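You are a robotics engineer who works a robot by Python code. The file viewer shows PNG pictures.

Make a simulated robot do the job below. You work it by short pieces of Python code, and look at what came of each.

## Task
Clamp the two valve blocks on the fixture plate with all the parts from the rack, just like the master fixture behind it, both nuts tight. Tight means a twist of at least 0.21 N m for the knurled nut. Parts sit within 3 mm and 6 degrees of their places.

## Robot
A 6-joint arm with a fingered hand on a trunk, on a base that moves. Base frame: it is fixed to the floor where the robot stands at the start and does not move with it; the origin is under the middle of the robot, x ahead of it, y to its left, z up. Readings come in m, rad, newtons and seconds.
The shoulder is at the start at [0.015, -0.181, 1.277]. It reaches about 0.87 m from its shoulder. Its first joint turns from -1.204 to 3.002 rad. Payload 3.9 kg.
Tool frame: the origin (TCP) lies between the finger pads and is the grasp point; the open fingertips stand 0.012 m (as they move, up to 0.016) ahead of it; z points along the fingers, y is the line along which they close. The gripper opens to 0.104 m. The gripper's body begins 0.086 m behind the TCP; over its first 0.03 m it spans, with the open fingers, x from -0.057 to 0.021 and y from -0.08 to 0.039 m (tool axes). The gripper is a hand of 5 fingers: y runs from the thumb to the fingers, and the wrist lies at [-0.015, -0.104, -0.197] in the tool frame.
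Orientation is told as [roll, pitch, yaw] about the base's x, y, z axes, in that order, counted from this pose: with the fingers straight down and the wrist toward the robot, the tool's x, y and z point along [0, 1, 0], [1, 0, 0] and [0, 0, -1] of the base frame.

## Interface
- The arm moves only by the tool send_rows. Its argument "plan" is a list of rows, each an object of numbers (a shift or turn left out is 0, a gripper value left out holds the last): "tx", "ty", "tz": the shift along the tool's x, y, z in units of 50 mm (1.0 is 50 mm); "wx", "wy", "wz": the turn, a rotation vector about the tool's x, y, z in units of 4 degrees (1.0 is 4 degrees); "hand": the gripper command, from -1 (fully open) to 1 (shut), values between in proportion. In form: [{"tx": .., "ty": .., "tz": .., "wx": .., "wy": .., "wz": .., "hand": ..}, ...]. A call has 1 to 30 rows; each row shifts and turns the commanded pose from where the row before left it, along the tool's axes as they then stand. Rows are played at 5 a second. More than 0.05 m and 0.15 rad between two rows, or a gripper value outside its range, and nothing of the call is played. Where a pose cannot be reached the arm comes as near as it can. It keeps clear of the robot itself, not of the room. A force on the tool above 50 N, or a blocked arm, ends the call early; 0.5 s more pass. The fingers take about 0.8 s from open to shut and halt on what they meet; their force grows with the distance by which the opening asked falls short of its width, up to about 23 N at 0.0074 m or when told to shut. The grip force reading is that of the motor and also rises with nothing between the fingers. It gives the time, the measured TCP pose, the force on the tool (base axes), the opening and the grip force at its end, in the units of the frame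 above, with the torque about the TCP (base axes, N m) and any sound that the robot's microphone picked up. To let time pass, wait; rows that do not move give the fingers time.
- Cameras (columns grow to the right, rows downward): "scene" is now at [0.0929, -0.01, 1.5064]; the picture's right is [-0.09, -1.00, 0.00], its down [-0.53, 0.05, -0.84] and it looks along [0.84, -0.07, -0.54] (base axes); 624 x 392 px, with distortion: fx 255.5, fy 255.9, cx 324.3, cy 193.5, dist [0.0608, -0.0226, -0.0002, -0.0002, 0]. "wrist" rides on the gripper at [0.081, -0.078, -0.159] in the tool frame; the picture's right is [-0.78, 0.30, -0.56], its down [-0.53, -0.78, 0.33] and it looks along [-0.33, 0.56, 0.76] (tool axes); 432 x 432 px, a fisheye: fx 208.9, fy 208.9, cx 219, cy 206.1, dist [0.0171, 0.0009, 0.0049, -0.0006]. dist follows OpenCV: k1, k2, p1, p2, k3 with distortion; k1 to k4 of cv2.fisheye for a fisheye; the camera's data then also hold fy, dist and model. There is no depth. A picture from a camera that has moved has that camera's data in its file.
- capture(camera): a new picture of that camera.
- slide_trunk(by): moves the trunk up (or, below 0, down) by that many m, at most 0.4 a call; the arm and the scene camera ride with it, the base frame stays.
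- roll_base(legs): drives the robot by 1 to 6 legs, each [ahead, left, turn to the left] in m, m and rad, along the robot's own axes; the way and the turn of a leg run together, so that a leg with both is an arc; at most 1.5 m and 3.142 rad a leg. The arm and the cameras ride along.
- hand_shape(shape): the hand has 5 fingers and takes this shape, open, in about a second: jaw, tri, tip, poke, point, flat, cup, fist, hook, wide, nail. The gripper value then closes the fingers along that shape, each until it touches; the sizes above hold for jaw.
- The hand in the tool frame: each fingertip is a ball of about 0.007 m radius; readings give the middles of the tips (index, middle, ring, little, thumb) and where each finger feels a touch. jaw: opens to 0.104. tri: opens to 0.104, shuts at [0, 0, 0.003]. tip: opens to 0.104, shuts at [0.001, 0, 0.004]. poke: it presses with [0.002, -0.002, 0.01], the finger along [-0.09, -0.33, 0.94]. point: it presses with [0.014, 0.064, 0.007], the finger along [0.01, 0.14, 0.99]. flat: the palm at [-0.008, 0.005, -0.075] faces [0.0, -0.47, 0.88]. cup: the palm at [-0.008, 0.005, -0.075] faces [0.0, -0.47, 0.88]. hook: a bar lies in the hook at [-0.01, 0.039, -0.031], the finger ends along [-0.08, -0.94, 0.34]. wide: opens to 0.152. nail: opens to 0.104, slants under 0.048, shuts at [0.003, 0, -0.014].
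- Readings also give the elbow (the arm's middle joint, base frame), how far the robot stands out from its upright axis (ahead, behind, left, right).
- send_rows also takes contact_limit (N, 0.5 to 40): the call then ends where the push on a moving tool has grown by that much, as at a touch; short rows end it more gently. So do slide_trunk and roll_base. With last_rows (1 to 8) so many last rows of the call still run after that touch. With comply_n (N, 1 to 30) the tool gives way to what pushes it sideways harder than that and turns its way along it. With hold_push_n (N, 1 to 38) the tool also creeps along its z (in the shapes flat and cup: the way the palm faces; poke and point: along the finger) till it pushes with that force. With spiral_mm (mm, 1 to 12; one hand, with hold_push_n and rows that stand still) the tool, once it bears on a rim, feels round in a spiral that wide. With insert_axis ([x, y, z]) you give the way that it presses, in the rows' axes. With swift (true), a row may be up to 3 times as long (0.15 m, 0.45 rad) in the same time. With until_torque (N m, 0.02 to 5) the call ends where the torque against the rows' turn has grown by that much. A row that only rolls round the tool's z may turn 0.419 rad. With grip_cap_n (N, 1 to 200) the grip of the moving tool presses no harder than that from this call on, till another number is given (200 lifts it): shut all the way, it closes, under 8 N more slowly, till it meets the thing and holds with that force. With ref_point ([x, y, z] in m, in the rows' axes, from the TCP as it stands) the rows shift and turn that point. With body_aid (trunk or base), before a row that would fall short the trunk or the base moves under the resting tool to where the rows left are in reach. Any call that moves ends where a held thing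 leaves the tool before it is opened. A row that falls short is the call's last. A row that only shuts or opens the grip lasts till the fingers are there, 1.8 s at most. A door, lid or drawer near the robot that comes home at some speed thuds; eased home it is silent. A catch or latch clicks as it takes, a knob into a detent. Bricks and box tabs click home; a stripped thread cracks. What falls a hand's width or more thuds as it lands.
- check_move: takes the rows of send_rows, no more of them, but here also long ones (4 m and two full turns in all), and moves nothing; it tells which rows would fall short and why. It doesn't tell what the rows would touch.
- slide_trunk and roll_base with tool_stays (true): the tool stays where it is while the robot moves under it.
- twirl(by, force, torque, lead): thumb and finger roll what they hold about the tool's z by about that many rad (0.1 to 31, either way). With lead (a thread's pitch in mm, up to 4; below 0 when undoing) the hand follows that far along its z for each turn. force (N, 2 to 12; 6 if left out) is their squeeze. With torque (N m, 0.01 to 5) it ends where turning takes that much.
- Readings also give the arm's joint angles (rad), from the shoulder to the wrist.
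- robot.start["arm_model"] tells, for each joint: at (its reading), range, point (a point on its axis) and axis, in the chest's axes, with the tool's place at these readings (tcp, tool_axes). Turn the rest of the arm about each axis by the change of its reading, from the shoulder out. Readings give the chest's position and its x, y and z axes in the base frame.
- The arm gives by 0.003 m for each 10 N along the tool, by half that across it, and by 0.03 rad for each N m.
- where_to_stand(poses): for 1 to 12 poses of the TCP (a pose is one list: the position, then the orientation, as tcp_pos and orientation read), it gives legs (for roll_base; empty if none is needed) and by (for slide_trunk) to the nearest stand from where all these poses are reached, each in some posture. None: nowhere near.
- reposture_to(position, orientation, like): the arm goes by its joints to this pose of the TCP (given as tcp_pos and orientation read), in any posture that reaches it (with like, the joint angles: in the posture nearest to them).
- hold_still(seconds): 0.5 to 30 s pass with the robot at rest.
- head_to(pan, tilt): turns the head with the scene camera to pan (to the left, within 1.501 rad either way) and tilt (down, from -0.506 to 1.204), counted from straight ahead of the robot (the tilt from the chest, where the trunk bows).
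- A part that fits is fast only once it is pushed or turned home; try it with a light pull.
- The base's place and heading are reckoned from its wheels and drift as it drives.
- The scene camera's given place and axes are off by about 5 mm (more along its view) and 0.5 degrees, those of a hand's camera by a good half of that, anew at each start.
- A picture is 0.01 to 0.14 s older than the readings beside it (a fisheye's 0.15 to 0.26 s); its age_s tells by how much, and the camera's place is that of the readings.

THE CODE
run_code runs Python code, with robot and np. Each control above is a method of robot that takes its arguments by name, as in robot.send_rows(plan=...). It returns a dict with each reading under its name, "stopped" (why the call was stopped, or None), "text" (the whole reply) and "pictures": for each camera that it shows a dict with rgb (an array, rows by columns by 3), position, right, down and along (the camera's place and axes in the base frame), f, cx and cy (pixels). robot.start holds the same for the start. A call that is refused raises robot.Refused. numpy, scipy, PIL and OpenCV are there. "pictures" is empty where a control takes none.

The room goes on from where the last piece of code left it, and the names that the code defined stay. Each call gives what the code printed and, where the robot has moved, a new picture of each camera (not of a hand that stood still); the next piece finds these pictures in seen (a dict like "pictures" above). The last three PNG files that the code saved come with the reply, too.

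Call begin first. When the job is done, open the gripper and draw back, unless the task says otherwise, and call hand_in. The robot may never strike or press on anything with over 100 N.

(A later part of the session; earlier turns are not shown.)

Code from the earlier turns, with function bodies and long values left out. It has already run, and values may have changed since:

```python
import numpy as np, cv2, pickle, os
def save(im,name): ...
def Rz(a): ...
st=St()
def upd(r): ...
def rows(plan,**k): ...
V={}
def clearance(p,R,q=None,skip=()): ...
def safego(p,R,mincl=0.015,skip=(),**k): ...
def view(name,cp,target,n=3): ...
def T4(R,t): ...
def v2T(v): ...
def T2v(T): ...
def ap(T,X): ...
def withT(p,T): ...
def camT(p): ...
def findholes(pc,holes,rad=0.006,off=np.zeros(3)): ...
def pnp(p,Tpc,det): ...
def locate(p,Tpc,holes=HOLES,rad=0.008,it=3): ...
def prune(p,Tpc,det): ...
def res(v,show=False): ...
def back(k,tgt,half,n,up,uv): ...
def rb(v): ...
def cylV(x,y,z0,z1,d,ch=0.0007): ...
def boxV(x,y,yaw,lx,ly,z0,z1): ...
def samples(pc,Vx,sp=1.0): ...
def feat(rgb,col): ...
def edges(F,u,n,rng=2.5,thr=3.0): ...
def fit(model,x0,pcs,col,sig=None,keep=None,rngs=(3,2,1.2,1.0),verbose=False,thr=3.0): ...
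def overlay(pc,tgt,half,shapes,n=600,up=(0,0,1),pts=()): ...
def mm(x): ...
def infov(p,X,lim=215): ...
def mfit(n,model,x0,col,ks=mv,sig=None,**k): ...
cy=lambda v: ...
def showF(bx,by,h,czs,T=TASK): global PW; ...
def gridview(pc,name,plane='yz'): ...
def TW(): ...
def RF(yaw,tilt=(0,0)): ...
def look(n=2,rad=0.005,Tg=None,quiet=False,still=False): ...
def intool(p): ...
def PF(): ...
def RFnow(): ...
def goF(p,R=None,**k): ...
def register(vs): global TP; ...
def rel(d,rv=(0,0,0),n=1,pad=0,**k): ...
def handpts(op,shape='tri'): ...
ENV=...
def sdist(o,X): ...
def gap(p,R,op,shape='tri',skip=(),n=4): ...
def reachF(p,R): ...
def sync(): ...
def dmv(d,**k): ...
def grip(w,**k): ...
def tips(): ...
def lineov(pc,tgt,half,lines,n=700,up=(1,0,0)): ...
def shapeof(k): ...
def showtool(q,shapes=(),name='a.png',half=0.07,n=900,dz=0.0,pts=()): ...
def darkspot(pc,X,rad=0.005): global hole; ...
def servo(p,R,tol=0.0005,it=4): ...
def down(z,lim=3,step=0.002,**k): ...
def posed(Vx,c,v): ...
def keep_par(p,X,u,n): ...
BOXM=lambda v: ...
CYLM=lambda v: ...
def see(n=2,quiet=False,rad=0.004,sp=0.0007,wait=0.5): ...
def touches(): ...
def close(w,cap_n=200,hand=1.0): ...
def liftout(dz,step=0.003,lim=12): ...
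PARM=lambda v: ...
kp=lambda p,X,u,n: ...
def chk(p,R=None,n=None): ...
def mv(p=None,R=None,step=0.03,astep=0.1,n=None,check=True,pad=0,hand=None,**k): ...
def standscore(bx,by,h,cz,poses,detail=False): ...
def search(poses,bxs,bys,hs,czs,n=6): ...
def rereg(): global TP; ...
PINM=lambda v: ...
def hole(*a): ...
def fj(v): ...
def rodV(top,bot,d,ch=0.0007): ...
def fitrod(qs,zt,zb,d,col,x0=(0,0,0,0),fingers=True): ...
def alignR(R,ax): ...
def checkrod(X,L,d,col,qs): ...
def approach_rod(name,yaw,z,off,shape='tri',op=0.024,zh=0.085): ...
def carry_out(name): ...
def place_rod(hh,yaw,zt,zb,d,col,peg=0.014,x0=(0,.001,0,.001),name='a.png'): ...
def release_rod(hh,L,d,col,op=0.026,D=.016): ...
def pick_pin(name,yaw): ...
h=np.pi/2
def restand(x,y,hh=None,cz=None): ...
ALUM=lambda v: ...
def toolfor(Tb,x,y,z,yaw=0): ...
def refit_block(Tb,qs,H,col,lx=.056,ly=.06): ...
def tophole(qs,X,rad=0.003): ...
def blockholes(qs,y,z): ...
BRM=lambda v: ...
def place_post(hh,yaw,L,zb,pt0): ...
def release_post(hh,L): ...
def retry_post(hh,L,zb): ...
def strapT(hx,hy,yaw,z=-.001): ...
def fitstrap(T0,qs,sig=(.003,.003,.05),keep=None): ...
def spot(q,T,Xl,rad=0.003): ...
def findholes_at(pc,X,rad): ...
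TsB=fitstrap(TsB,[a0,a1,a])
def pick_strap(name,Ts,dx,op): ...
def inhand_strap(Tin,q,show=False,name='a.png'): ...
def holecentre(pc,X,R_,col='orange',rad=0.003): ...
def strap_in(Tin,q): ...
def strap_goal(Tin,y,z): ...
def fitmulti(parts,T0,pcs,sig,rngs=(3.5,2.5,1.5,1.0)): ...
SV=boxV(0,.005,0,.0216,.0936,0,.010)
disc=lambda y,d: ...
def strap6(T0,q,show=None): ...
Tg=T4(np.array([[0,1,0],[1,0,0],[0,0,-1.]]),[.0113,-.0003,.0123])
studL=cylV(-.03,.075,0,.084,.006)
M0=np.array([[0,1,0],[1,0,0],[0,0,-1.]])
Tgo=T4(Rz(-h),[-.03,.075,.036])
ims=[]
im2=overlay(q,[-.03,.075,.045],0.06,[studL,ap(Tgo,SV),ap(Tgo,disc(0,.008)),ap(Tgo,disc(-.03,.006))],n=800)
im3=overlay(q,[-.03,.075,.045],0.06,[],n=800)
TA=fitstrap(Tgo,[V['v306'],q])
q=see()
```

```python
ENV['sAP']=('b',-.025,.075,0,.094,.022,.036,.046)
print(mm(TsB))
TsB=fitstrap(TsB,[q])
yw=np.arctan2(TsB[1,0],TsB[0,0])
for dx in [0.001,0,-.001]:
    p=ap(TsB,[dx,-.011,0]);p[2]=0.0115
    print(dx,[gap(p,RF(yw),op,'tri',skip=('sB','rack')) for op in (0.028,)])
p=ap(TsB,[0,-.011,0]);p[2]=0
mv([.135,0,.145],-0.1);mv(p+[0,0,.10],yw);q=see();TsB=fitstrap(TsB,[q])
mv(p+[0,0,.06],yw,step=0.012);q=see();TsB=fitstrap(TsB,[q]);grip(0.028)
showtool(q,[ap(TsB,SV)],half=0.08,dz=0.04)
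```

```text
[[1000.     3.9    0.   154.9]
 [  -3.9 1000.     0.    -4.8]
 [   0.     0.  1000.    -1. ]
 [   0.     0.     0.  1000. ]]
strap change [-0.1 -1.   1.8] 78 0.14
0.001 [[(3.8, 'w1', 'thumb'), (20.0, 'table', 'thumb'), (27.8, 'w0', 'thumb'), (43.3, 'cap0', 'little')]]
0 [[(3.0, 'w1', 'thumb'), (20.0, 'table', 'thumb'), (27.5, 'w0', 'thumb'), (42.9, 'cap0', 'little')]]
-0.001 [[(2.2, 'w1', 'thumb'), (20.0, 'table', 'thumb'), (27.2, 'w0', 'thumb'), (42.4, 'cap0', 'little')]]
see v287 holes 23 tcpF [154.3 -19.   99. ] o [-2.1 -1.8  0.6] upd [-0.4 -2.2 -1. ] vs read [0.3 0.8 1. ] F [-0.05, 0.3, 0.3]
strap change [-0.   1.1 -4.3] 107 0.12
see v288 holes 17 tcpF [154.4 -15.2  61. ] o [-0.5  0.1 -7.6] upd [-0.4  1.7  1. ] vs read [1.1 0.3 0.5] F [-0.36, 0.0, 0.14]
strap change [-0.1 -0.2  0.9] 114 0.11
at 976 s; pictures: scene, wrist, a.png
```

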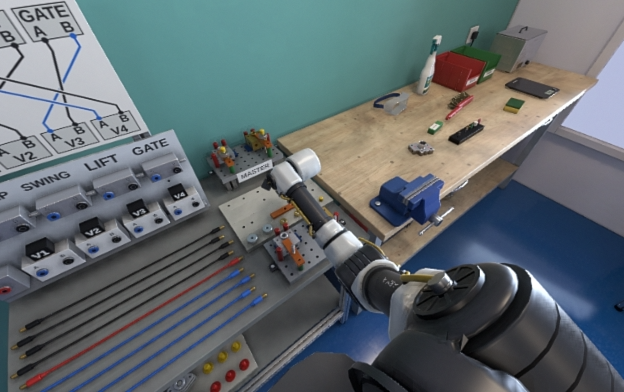

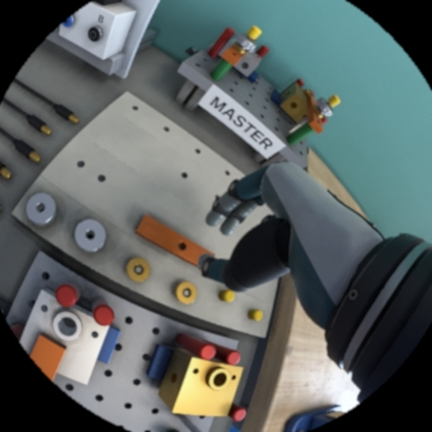

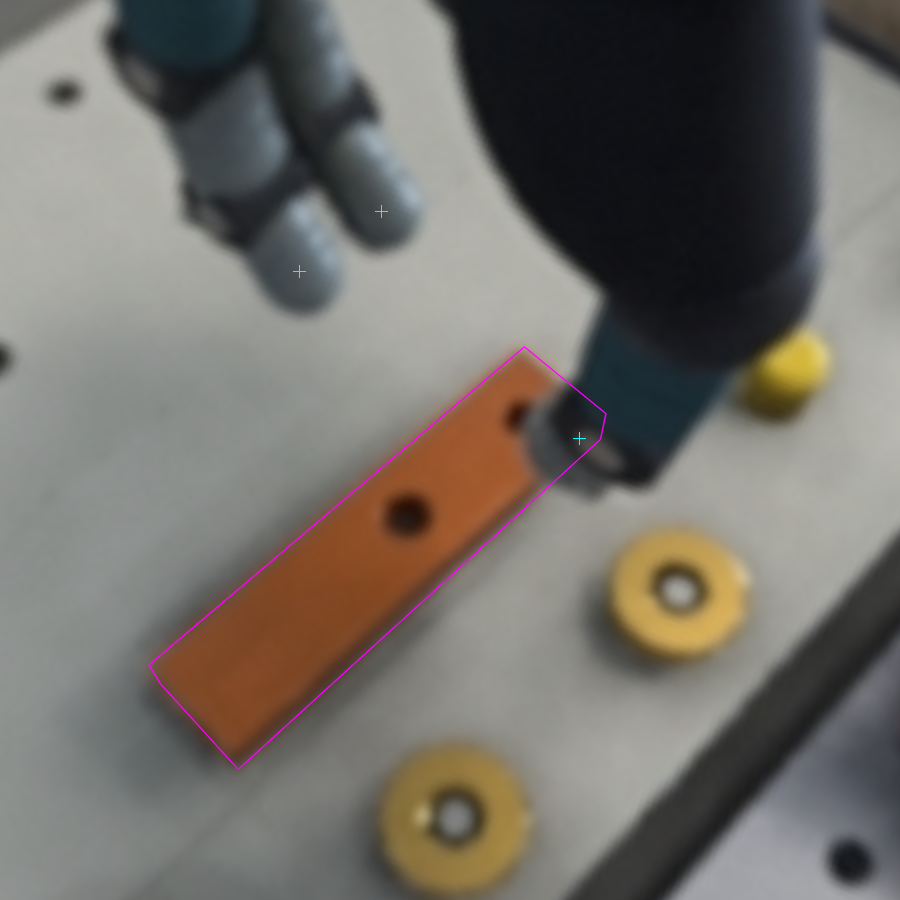

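```python
Tin=pick_strap('sB',TsB,0.0,0.028)
print(mm(Tin))
```

```text
strap change [-0.  -0.1  2.2] 125 0.17
err [ 0.1 -1.1]
strap change [ 0.   0.2 -1.8] 141 0.19
err [-0.4  0.7]
strap change [-0.   0.3  1. ] 134 0.2
err [-0.5 -0.1]
down -> [154.2 -16.4  12. ] F [0.42, 0.19, 0.84] M [-0.04, 0.03, 0.0] []
see v293 holes 12 tcpF [155.  -15.3  11.4] o [-1.   0.2  1.7] upd [-0.1  0.2 -0.1] vs read [ 0.8  0.9 -0.5] F [0.36, 0.11, 0.82]
['touch: [-, -, -, -, [0.0043, -0.0252, 0.0122]]']
strap change [ 0.2 -0.5  3.4] 155 0.25
closed op 0.0209 g 15.2 F [0.11, 0.14, 0.32] M [0.03, 0.01, -0.01] ['touch: [[0.0081, 0.0123, 0.003], [-0.0086, 0.0121, 0.0023], -, -, [0.0004, -0.0101, 0.0022]]'] [[8.1, 17.2, 2.8], [-8.4, 16.9, 3.0], [0.3, -15.1, 2.0]]
see v294 holes 12 tcpF [155.  -15.3  11.3] o [-0.9  0.2  1.7] upd [ 0.   0.  -0.2] vs read [ 0.8  1.1 -0.5] F [-0.25, 0.2, -0.2]
  z 14.3 [ 0.16 -0.26 -0.43] 0.0209;  z 17.3 [-0.11  0.22 -0.52] 0.0209;
see v295 holes 16 tcpF [154.5 -15.9  47.3] o [-1.7  0.9  1.4] upd [-0.5 -0.6  0.1] vs read [0.5 0.2 0.4] F [-0.35, 0.09, -0.64]
['touch: [[0.0086, 0.0122, 0.0032], [-0.0091, 0.012, 0.0039], -, -, [0.0001, -0.0104, 0.0021]]']
strap change [ 1.6 -0.3 10.5] 122 0.45
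hole in tool [ 9.9  1.4 12.3] hole spot None yaw -8.1
[[    8.1  1000.     -0.9     9.9]
 [ 1000.     -8.1    -0.2     1.4]
 [   -0.2    -0.9 -1000.     12.3]
 [    0.      0.      0.   1000. ]]
at 989 s; pictures: scene, wrist, a.png
```

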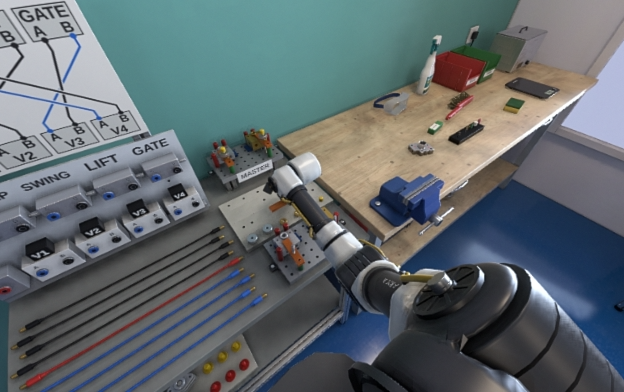

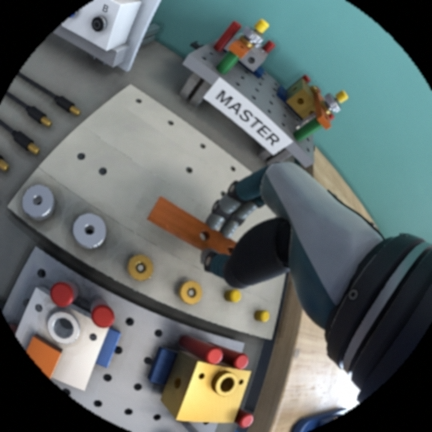

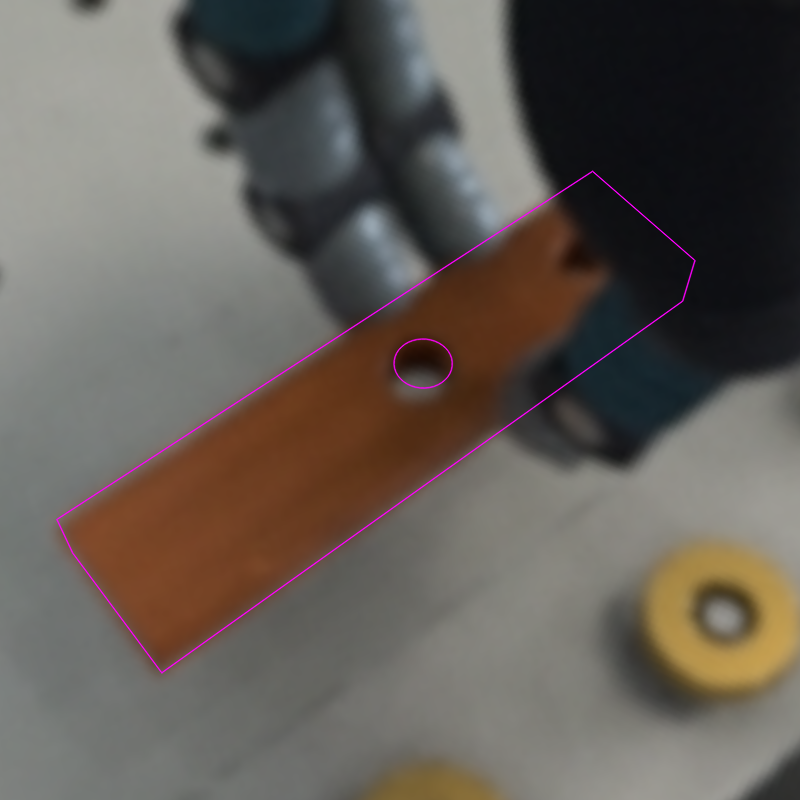

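```python
mv([.15,-.01,.10],0,step=0.015);mv([.135,0,.145],-0.1);mv([.08,0,.16],-0.4);see()
restand(0.5,0.36,0.02)
Tin=T4(Rz(-0.015)@M0,[.0103,.0009,.0125])
G=strap_goal(Tin,-.075,.096+.004);print(mm(G[:3,3]))
print([gap(G[:3,3]-[0,0,dz],G[:3,:3],0.036,'tri',skip=('studR','p06')) for dz in (0,0.02,0.04,0.052)])
mv([0,-.04,.16],-1.1);mv(G[:3,3]+[0,0,.03],G[:3,:3]);q=see();V['v310']=q;print(touches())
T,im=strap6(Tin,q);save(im,'a.png')
```

```text
see v296 holes 30 tcpF [ 80.3   0.6 160.9] o [   1.     5.  -404.2] upd [0.3 0.6 0.9] vs read [0.4 0.1 0.7] F [0.07, 0.15, -0.5]
base [0.4984, 0.3602, 0.016] None
look v297 pnp 17 0.07 tcpF [ 80.9  -2.5 160.5] o [   0.5    6.6 -405.8] pnp-read [-0.8  0.5 -0. ] [ 2.3  1.1 -0.5]
[-40.3 -73.9 112.5]
[[(50.5, 'p27', 'index'), (59.4, 'brP', 'index'), (78.4, 'brPb', 'index'), (94.4, 'p46', 'index')], [(33.3, 'p27', 'index'), (41.8, 'brP', 'index'), (67.3, 'brPb', 'index'), (81.0, 'plate', 'thumb')], [(20.1, 'p27', 'index'), (27.1, 'brP', 'index'), (60.4, 'brPb', 'index'), (61.0, 'plate', 'thumb')], [(16.7, 'p27', 'index'), (21.6, 'brP', 'index'), (49.0, 'plate', 'thumb'), (56.8, 'parA', 'index')]]
see v298 holes 19 tcpF [-41.2 -72.9 143.7] o [   -0.5     2.6 -1586.3] upd [-1.   1.1  1.2] vs read [0.  1.4 0.3] F [-0.01, 0.34, -0.64]
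['touch: [[0.0089, 0.0118, 0.0027], [-0.0086, 0.0128, 0.0039], -, -, [0.0, -0.0104, 0.0021]]']
strap6 [  1.2   0.   -1.   49.9 -76.5  45. ] 0.29 hole underside in tool [10.3  2.1 13.5] yaw -61.9 toe down -48.1 roll -77.5
at 1002 s; pictures: scene, wrist, a.png
```

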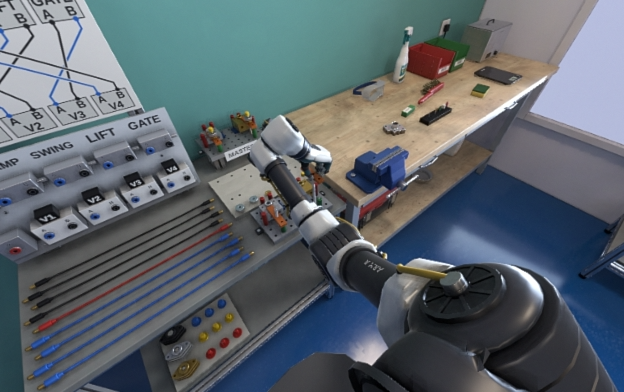

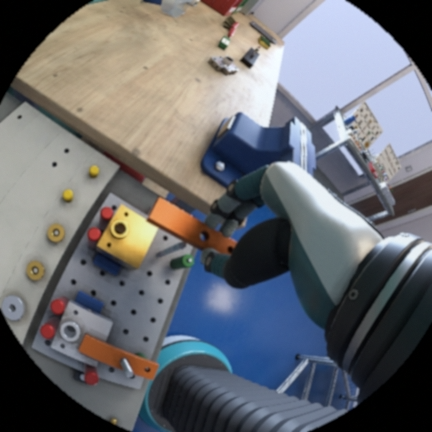

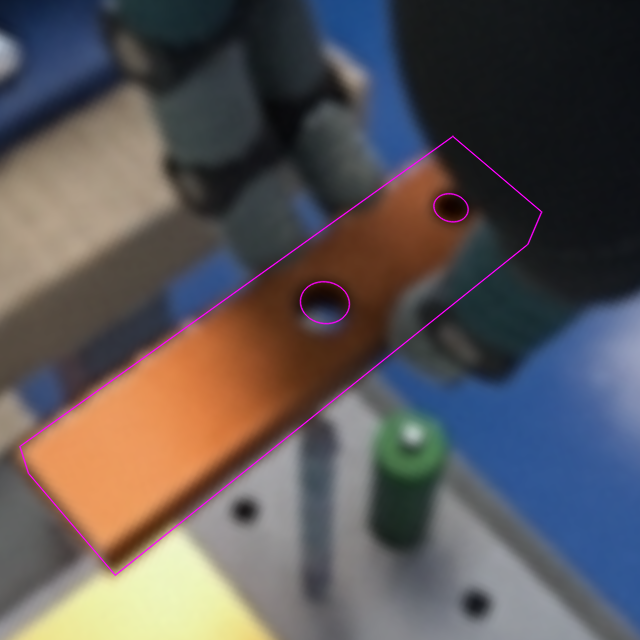

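```python
Tin=T4(Rz(-0.010)@M0,[.0101,.0009,.0125])
G=strap_goal(Tin,-.075,.096+.0035)
studR=cylV(-.03,-.075,0,.096,.006)
mv(G[:3,3]+[0,0,.008],G[:3,:3],step=0.008);see(quiet=True)
q=servo(G[:3,3],G[:3,:3]);V['v311']=q
Tsf=q['TF']@Tin
im2=overlay(q,[-.03,-.075,.096],0.05,[studR,ap(Tsf,SV),ap(Tsf,disc(0,.008)),ap(Tsf,disc(-.03,.006))],n=800)
im3=overlay(q,[-.03,-.075,.096],0.05,[],n=800)
save(np.hstack([np.array(im2),np.array(im3)]),'a.png')
```

```text
servo 1 pnp 17 err [ 0.4 -0.2  0.4] rot [-2.3 -1.2 -4.2]
at 1005 s; pictures: scene, wrist, a.png
```

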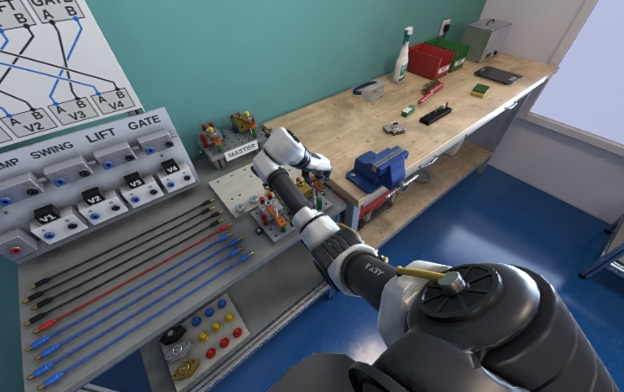

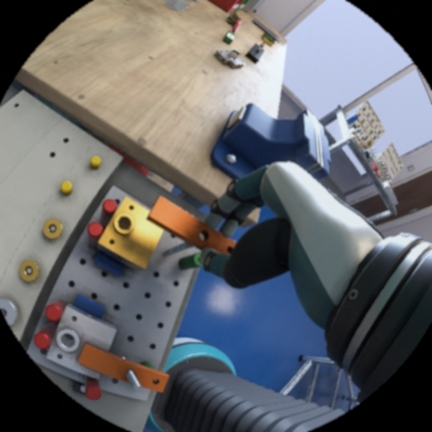

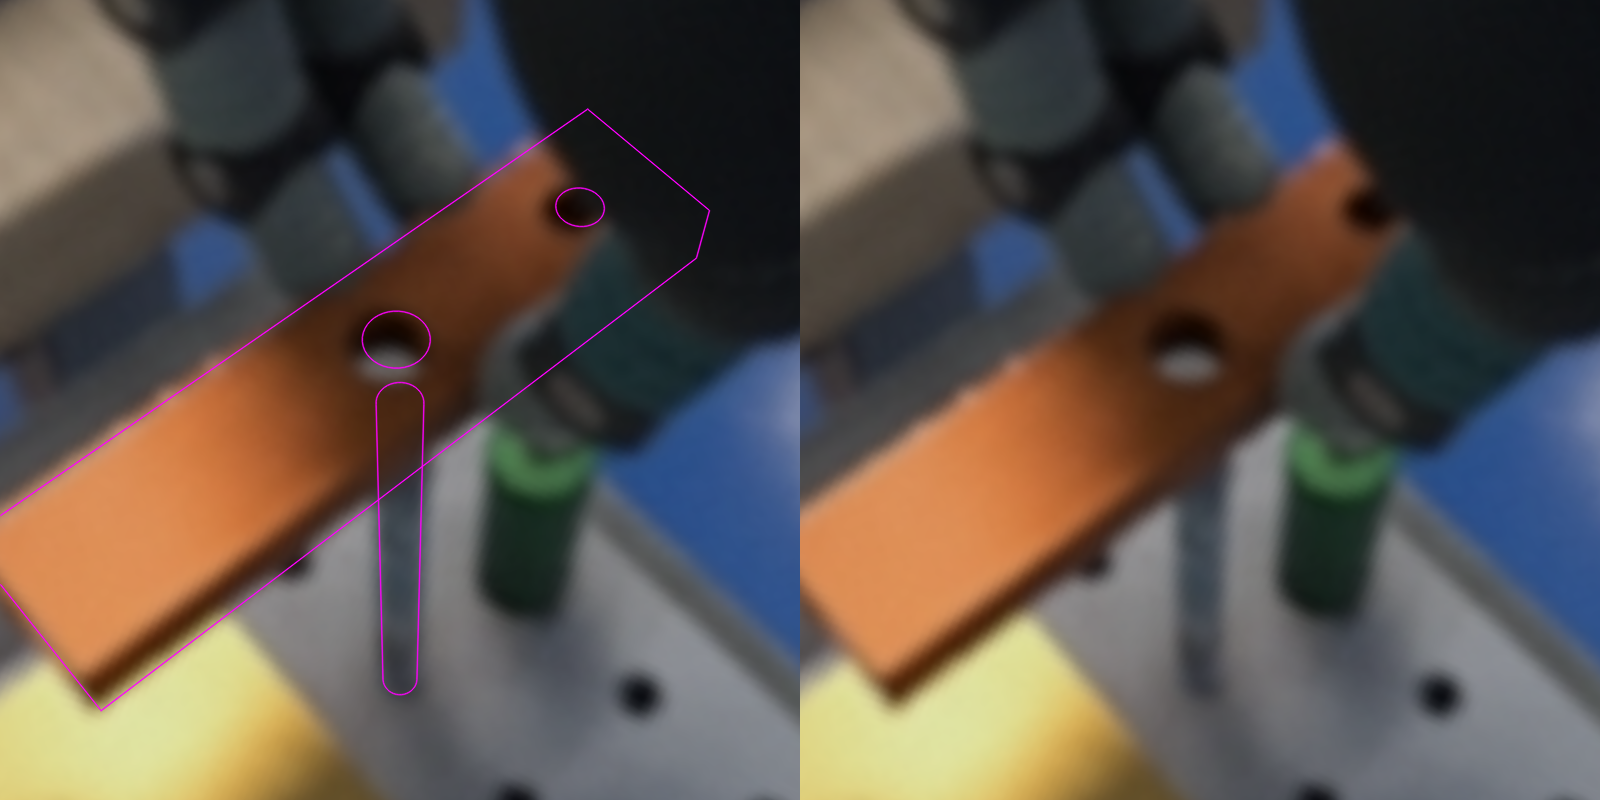

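```python
Tin=T4(Rz(-0.010)@M0,[.0109,.0012,.0125])
G=strap_goal(Tin,-.075,.096+.0025)
q=servo(G[:3,3],G[:3,:3])
r=down(.0995,2,step=0.002);print(r['stopped'])
q=see();V['v312']=q;print(touches())
Tsf=q['TF']@Tin
im2=overlay(q,[-.03,-.075,.096],0.05,[studR,ap(Tsf,SV),ap(Tsf,disc(0,.008)),ap(Tsf,disc(-.03,.006))],n=800)
im3=overlay(q,[-.03,-.075,.096],0.05,[],n=800)
save(np.hstack([np.array(im2),np.array(im3)]),'a.png')
```

```text
servo 2 pnp 16 err [ 0.   0.4 -0.7] rot [-0.3  0.9 -4.4]
down -> [-40.7 -74.9 100.2] F [0.23, 0.3, -0.8] M [0.06, 0.02, 0.02] []
None
see v303 holes 16 tcpF [-40.5 -73.3  99.9] o [   -0.9    -1.4 -1585.3] upd [ 0.4 -0.   0.4] vs read [ 0.2  1.5 -0.3] F [0.14, 0.12, -0.57]
['touch: [[0.0082, 0.0116, 0.0039], [-0.0094, 0.0137, 0.0043], -, -, [0.0, -0.0088, 0.0022]]']
at 1010 s; pictures: scene, wrist, a.png
```

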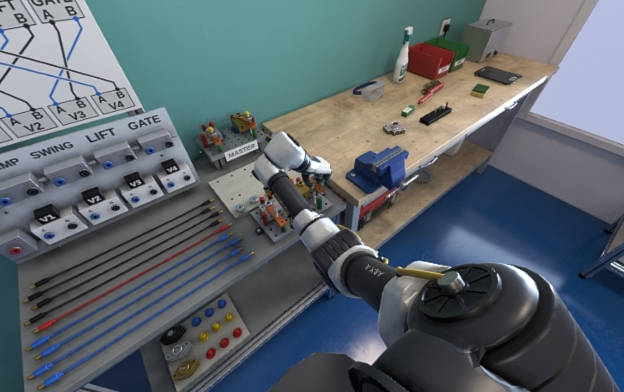

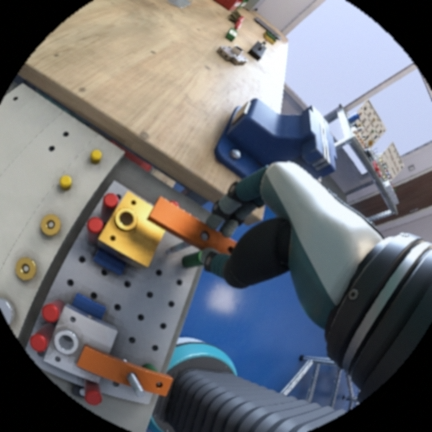

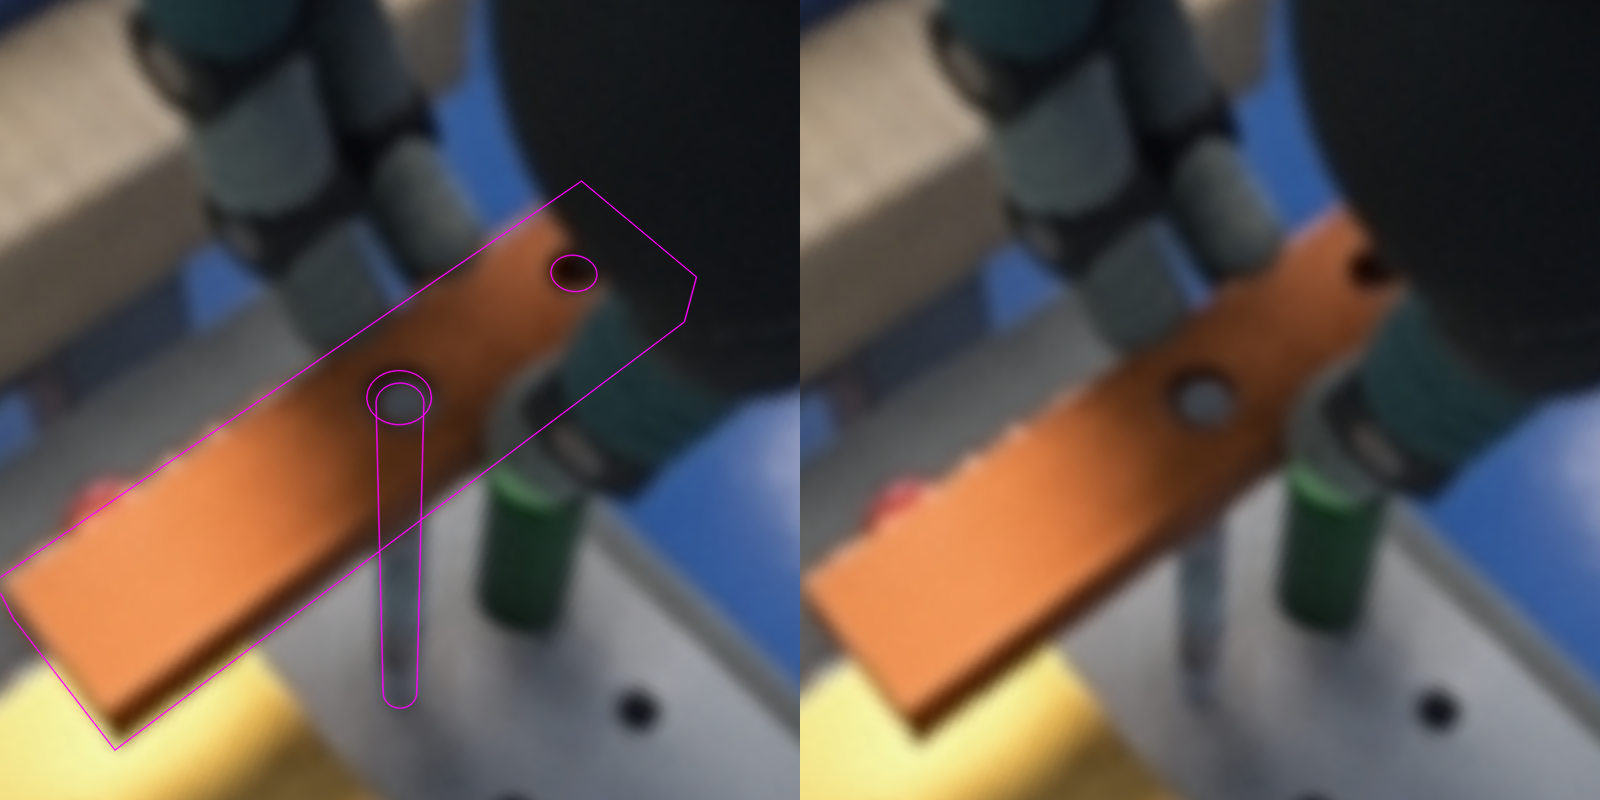

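```python
G=strap_goal(Tin,-.075,.072);r=mv(G[:3,3],G[:3,:3],step=0.003,contact_limit=2.5);q=see()
G=strap_goal(Tin,-.075,.0565);r=mv(G[:3,3],G[:3,:3],step=0.003,contact_limit=2.5);q=see();V['v313']=q
postR=cylV(-.06,-.075,0,.048,.012)
Tsf=q['TF']@Tin
im2=overlay(q,[-.03,-.075,.06],0.055,[studR,postR,ap(Tsf,SV),ap(Tsf,disc(0,.008)),ap(Tsf,disc(-.03,.006))],n=800)
if not r['stopped']:
    e=G[:2,3]-st.T[:2,3]
    if np.abs(e).max()>0.0005: dmv([e[0],e[1],0])
    r=down(.056,3,step=0.0015);print(r['stopped'])
q=see();V['v314']=q;print(touches())
TgR=T4(Rz(-h),[-.03,-.075,.048])
im3=overlay(q,[-.03,-.075,.056],0.055,[ap(TgR,SV),ap(TgR,disc(-.03,.006))],n=800)
save(np.hstack([np.array(im2),np.array(im3)]),'a.png')
```

```text
see v304 holes 15 tcpF [-40.3 -74.   83.4] o [   -1.5    -0.  -1576.3] upd [ 0.6 -0.3 -1.1] vs read [ 0.   1.1 -0.5] F [-0.01, 0.14, -0.14]
see v305 holes 15 tcpF [-41.1 -73.4  69.4] o [   -1.      1.  -1576.4] upd [-0.2  0.3  0.4] vs read [ 0.3  0.9 -0.1] F [0.05, -0.1, -0.97]
STOPPED: stopped in row 9: the force on the tool changed by as much as was aske at [-40.3 -74.3  61.9]
down -> [-40.8 -74.   61.9] F [0.08, 0.0, 0.44] M [0.02, -0.01, -0.03] []
stopped in row 9: the force on the tool changed by as much as was asked; the commanded pose now lies on the row's line, as far along as the tool got
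see v306 holes 15 tcpF [-40.8 -73.3  61.1] o [   -1.3    -0.2 -1576.1] upd [-0.5  1.  -0.8] vs read [ 0.1  2.2 -1. ] F [0.48, -0.53, 0.36]
['touch: [[0.0092, 0.0119, 0.0027], [-0.0083, 0.0121, 0.0031], -, -, [0.001, -0.0104, 0.0017]]']
at 1017 s; pictures: scene, wrist, a.png
```

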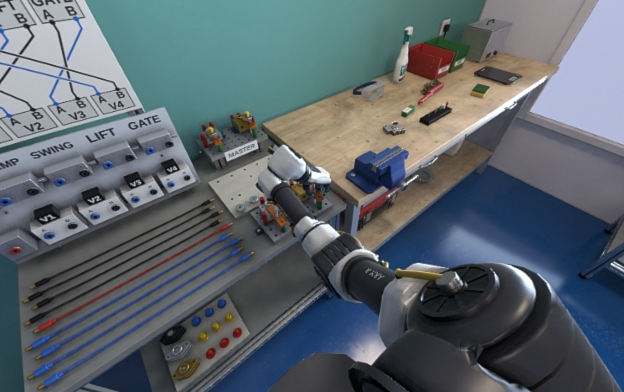

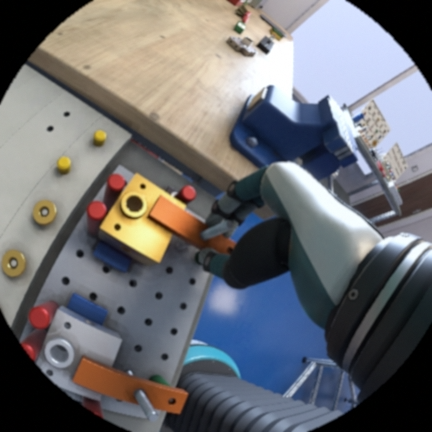

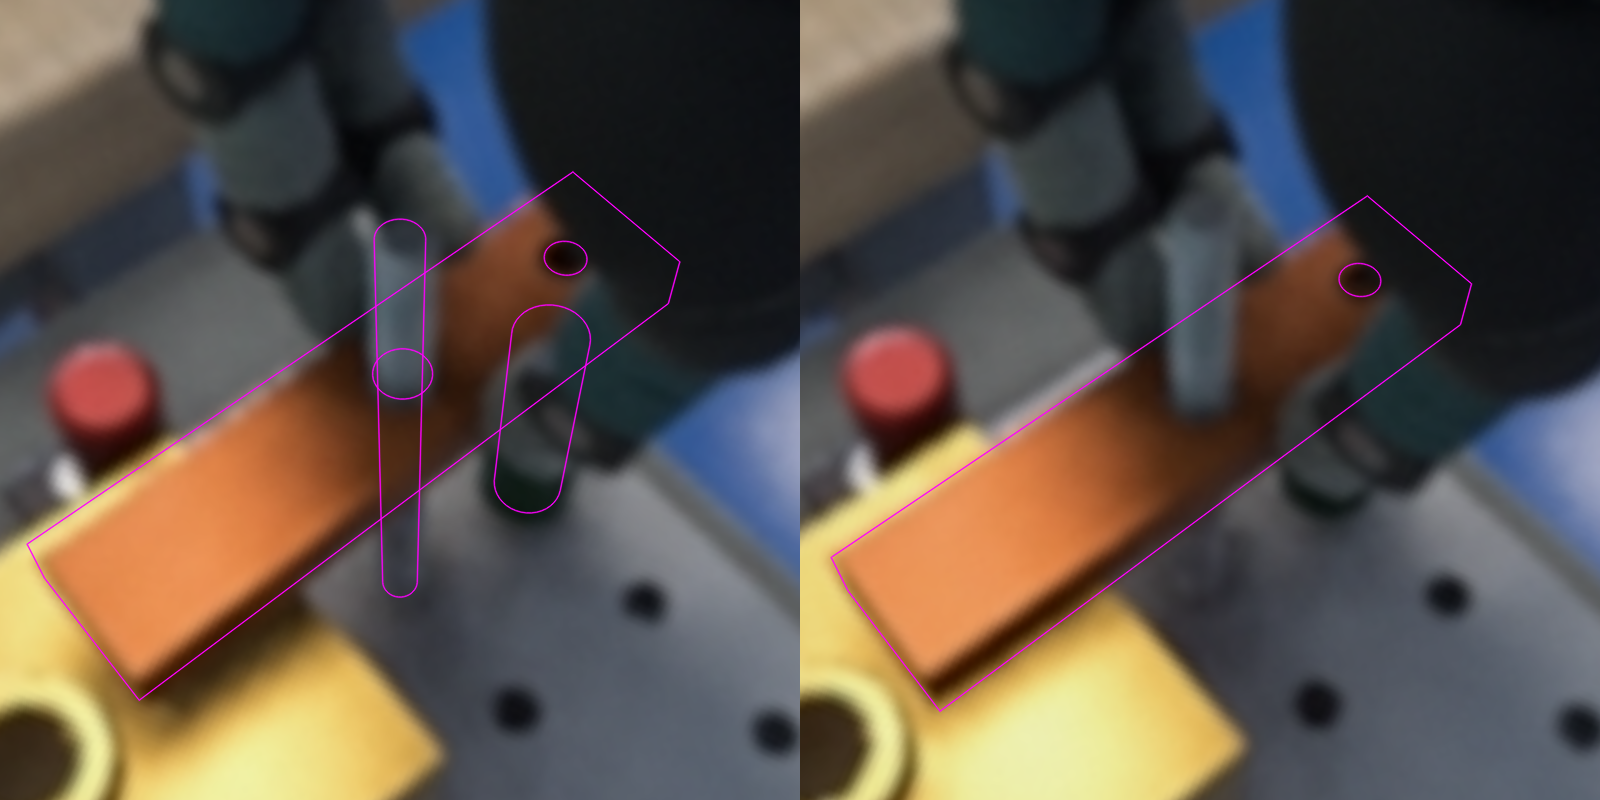

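```python
grip(0.036);upd(robot.hold_still(seconds=0.5));print(touches(),st.r['mean force'])
dmv([0,0,0.022]);q=see();V['v315']=q
im2=overlay(q,[-.03,-.075,.056],0.06,[ap(TgR,SV),ap(TgR,disc(-.03,.006))],n=800)
mv([-.041,-.074,.13],-h,step=0.012);q2=see();V['v316']=q2
TB=fitstrap(TgR,[q,q2]);print(mm(TB[:3,3]));blockholes([q,q2],-.0665,.048)
im3=overlay(q2,[-.03,-.075,.056],0.06,[],n=800)
save(np.hstack([np.array(im2),np.array(im3)]),'a.png')
ENV['sBP']=('b',-.025,-.075,0,.094,.022,.048,.058)
```

```text
[] [-0.16, 0.37, 0.12]
see v307 holes 15 tcpF [-41.5 -72.5  82. ] o [   -2.6     0.4 -1584.9] upd [-0.7  0.8 -1.1] vs read [ 0.3  1.5 -0.2] F [0.0, 0.4, 0.21]
see v308 holes 17 tcpF [-40.6 -74.7 131.4] o [    0.8    -0.5 -1567.7] upd [ 0.4 -0.7  1.4] vs read [-1.2  1.5 -0.1] F [0.14, -0.37, -0.04]
strap change [-0.3  0.  -3.3] 197 0.25
[-30.  -74.7  48. ]
holes L [[39.2, -44.7], [39.2, -44.7]] R [[39.0, -88.9], [39.0, -88.9]] mid [ 39.1 -66.8] yaw deg -0.3
at 1022 s; pictures: scene, wrist, a.png
```

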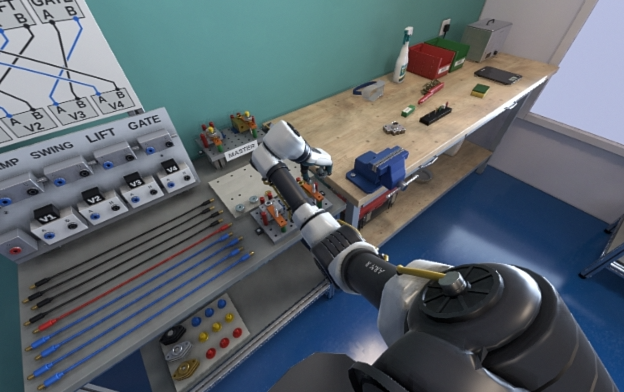

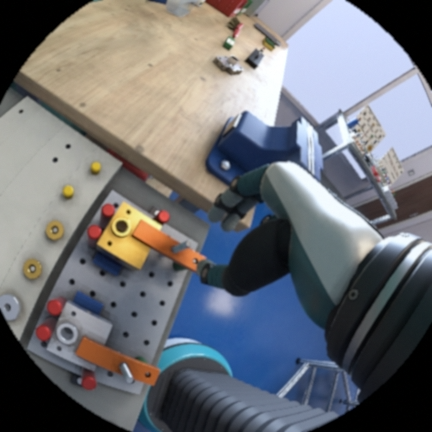

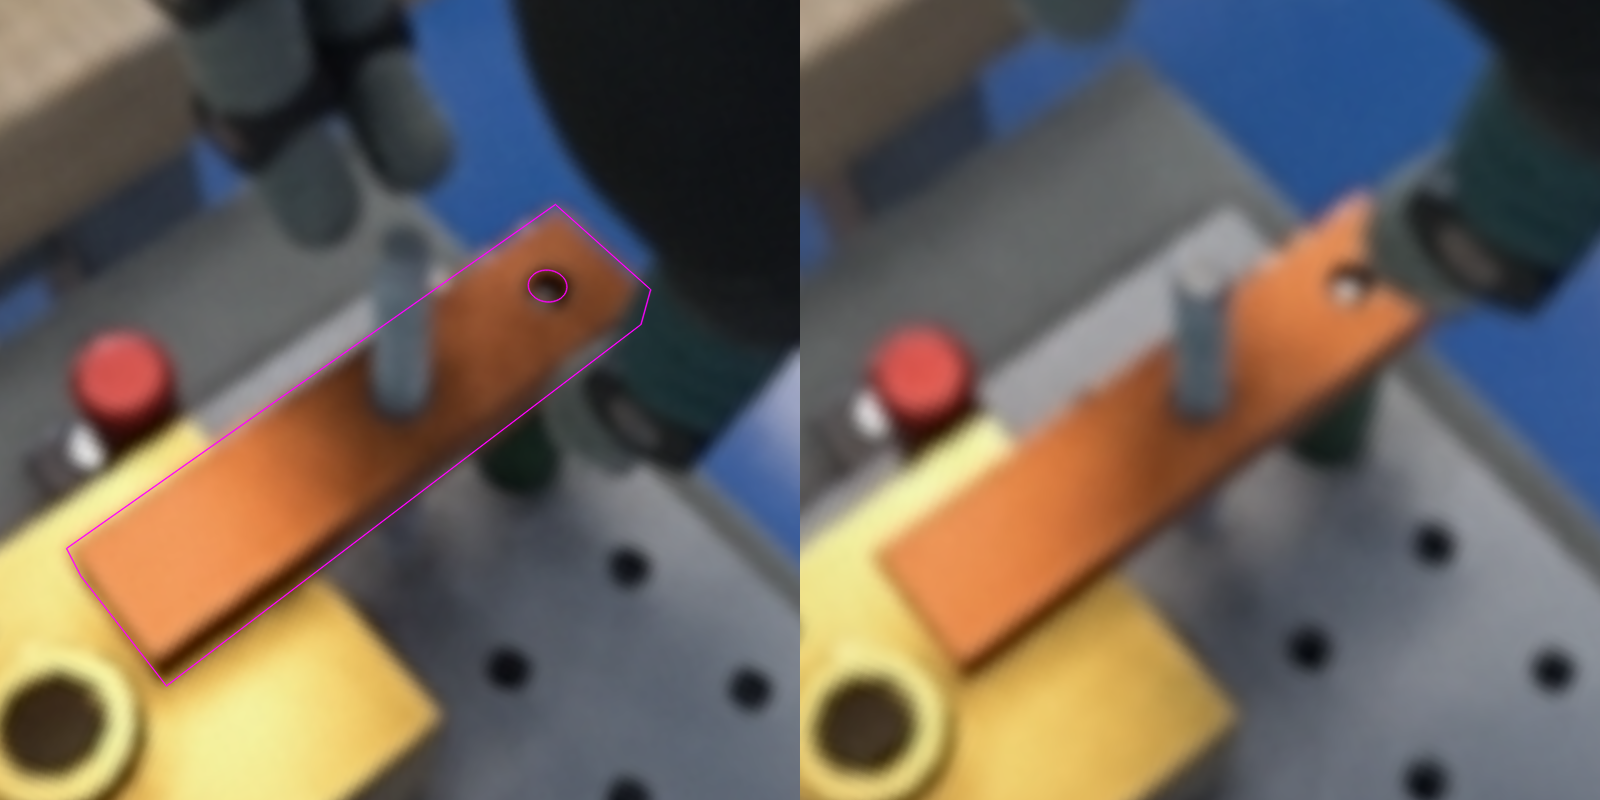

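```python
R=RF(-h-0.0)
mv([-.041,.076,.13],R);see(quiet=True);mv([-.041,.076,.075],R,step=0.012);see(quiet=True)
q=servo(np.array([-.041,.0757,.064]),R)
r=down(.0495,2.5,step=0.003);q=see();print(touches())
if not r['stopped']:
    e=np.array([-.041,.0757])-st.T[:2,3]
    if np.abs(e).max()>0.0005: dmv([e[0],e[1],0]);see()
    close(0.022,cap_n=7);q=see()
    TA=fitstrap(TA,[q]);print(mm(TA[:3,3]),mm(np.arctan2(TA[1,1],TA[0,1])))
im2=overlay(q,[-.03,.075,.045],0.06,[ap(Tgo,SV),ap(Tgo,disc(-.03,.006))],n=800);save(im2,'a.png')
```

```text
servo 4 pnp 14 err [-0.5 -0.3  0.1] rot [-1.8 -0.8  3.1]
down -> [-41.5  74.9  50.4] F [0.13, 0.31, -0.2] M [-0.02, 0.02, 0.01] []
see v315 holes 12 tcpF [-40.6  76.   49.9] o [    0.9    -2.2 -1567.7] upd [0.8 0.6 0.4] vs read [ 0.9  1.2 -0.6] F [0.25, -0.11, 0.21]
[]
closed op 0.0209 g 7.3 F [0.04, -0.11, 0.01] M [-0.01, 0.01, -0.01] ['touch: [[0.0088, 0.0117, 0.0037], [-0.008, 0.0116, 0.0013], -, -, [-0.0001, -0.0115, 0.0012]]'] [[8.0, 17.4, 4.0], [-8.2, 14.7, 3.2], [0.1, -17.1, 1.8]]
see v316 holes 14 tcpF [-40.6  76.   49.6] o [    0.4    -3.6 -1567.7] upd [ 0.   0.  -0.2] vs read [ 0.9  1.2 -0.7] F [0.01, -0.35, -0.56]
strap change [-0.5 -0.2 12.4] 98 0.17
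[-30.9  74.9  36. ] -32.8
at 1037 s; pictures: scene, wrist, a.png
```

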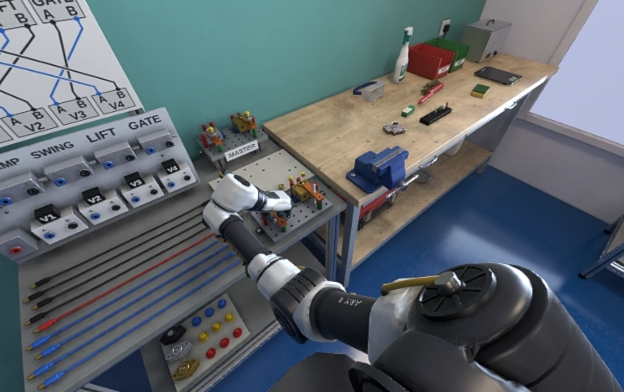

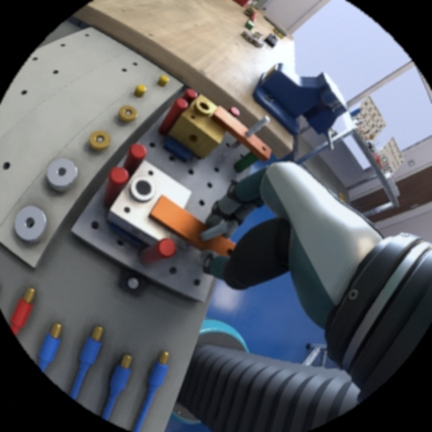

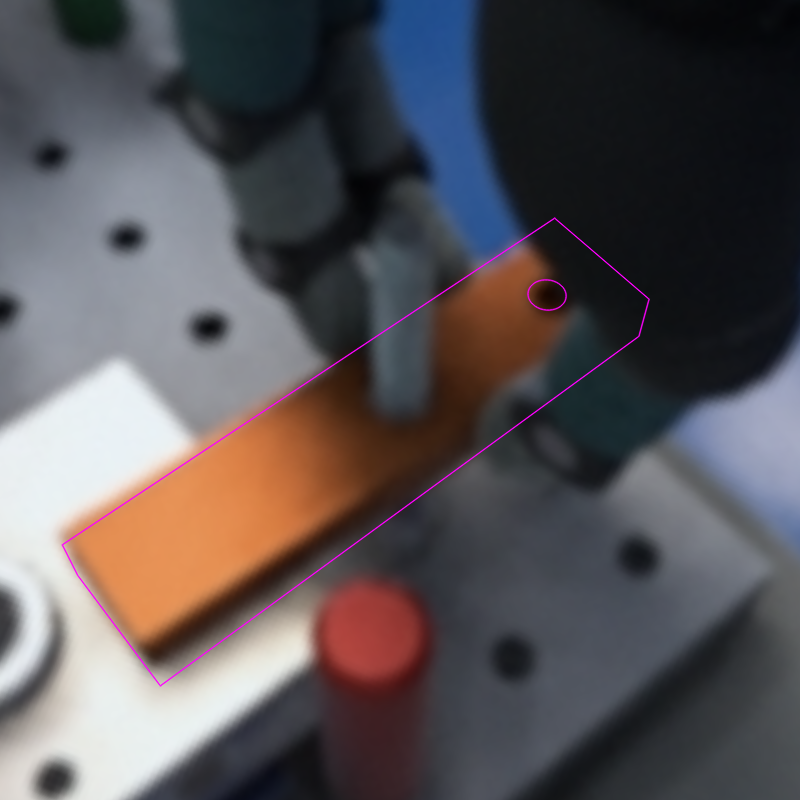

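```python
rows([{'hand':1.0}],grip_cap_n=12)
c=np.array([-.052,.075,0]);a=0.05
p=c+Rz(a)@(st.T[:3,3]-c);p[2]=st.T[2,3]
r=mv(p,Rz(a)@st.T[:3,:3],astep=0.012,contact_limit=4);q=see()
TA=fitstrap(TA,[q]);print(mm(TA[:3,3]),mm(np.arctan2(TA[1,1],TA[0,1])))
grip(0.036);dmv([0,0,0.022]);q=see();V['v317']=q
mv([-.042,.075,.12],-h,step=0.012);q2=see()
TA=fitstrap(TA,[q,q2]);print(mm(TA[:3,3]),mm(np.arctan2(TA[1,1],TA[0,1])));blockholes([q,q2],.0665,.036)
im2=overlay(q,[-.03,.075,.045],0.06,[ap(Tgo,SV),ap(Tgo,disc(-.03,.006))],n=800)
im3=overlay(q2,[-.03,.075,.045],0.06,[ap(Tgo,SV),ap(Tgo,disc(-.03,.006))],n=800)
save(np.hstack([np.array(im2),np.array(im3)]),'a.png')
```

```text
see v317 holes 13 tcpF [-41.1  76.7  49.1] o [   -2.3    -2.6 -1521. ] upd [-0.5  0.2 -0.5] vs read [ 0.7  1.  -1.1] F [0.14, -1.98, 0.11]
strap change [-1.2 -0.6 42.5] 96 0.14
[-31.5  76.1  36. ] 9.7
see v318 holes 16 tcpF [-40.9  77.4  70.8] o [   -1.2    -1.1 -1519.7] upd [ 0.2  0.6 -0.4] vs read [0.9 0.4 0.7] F [-0.02, -0.18, -0.04]
see v319 holes 19 tcpF [-41.6  74.2 120.4] o [    2.     -0.8 -1571.5] upd [ 0.4 -0.8  0.4] vs read [0.2 0.8 0.1] F [0.46, -0.23, -0.17]
strap change [  0.3   0.5 -16.2] 205 0.24
[-31.1  75.8  36. ] -6.5
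holes L [[39.8, 87.9], [39.8, 88.1]] R [[40.2, 43.7], [40.2, 43.9]] mid [40.  65.9] yaw deg 0.5
at 1044 s; pictures: scene, wrist, a.png
```

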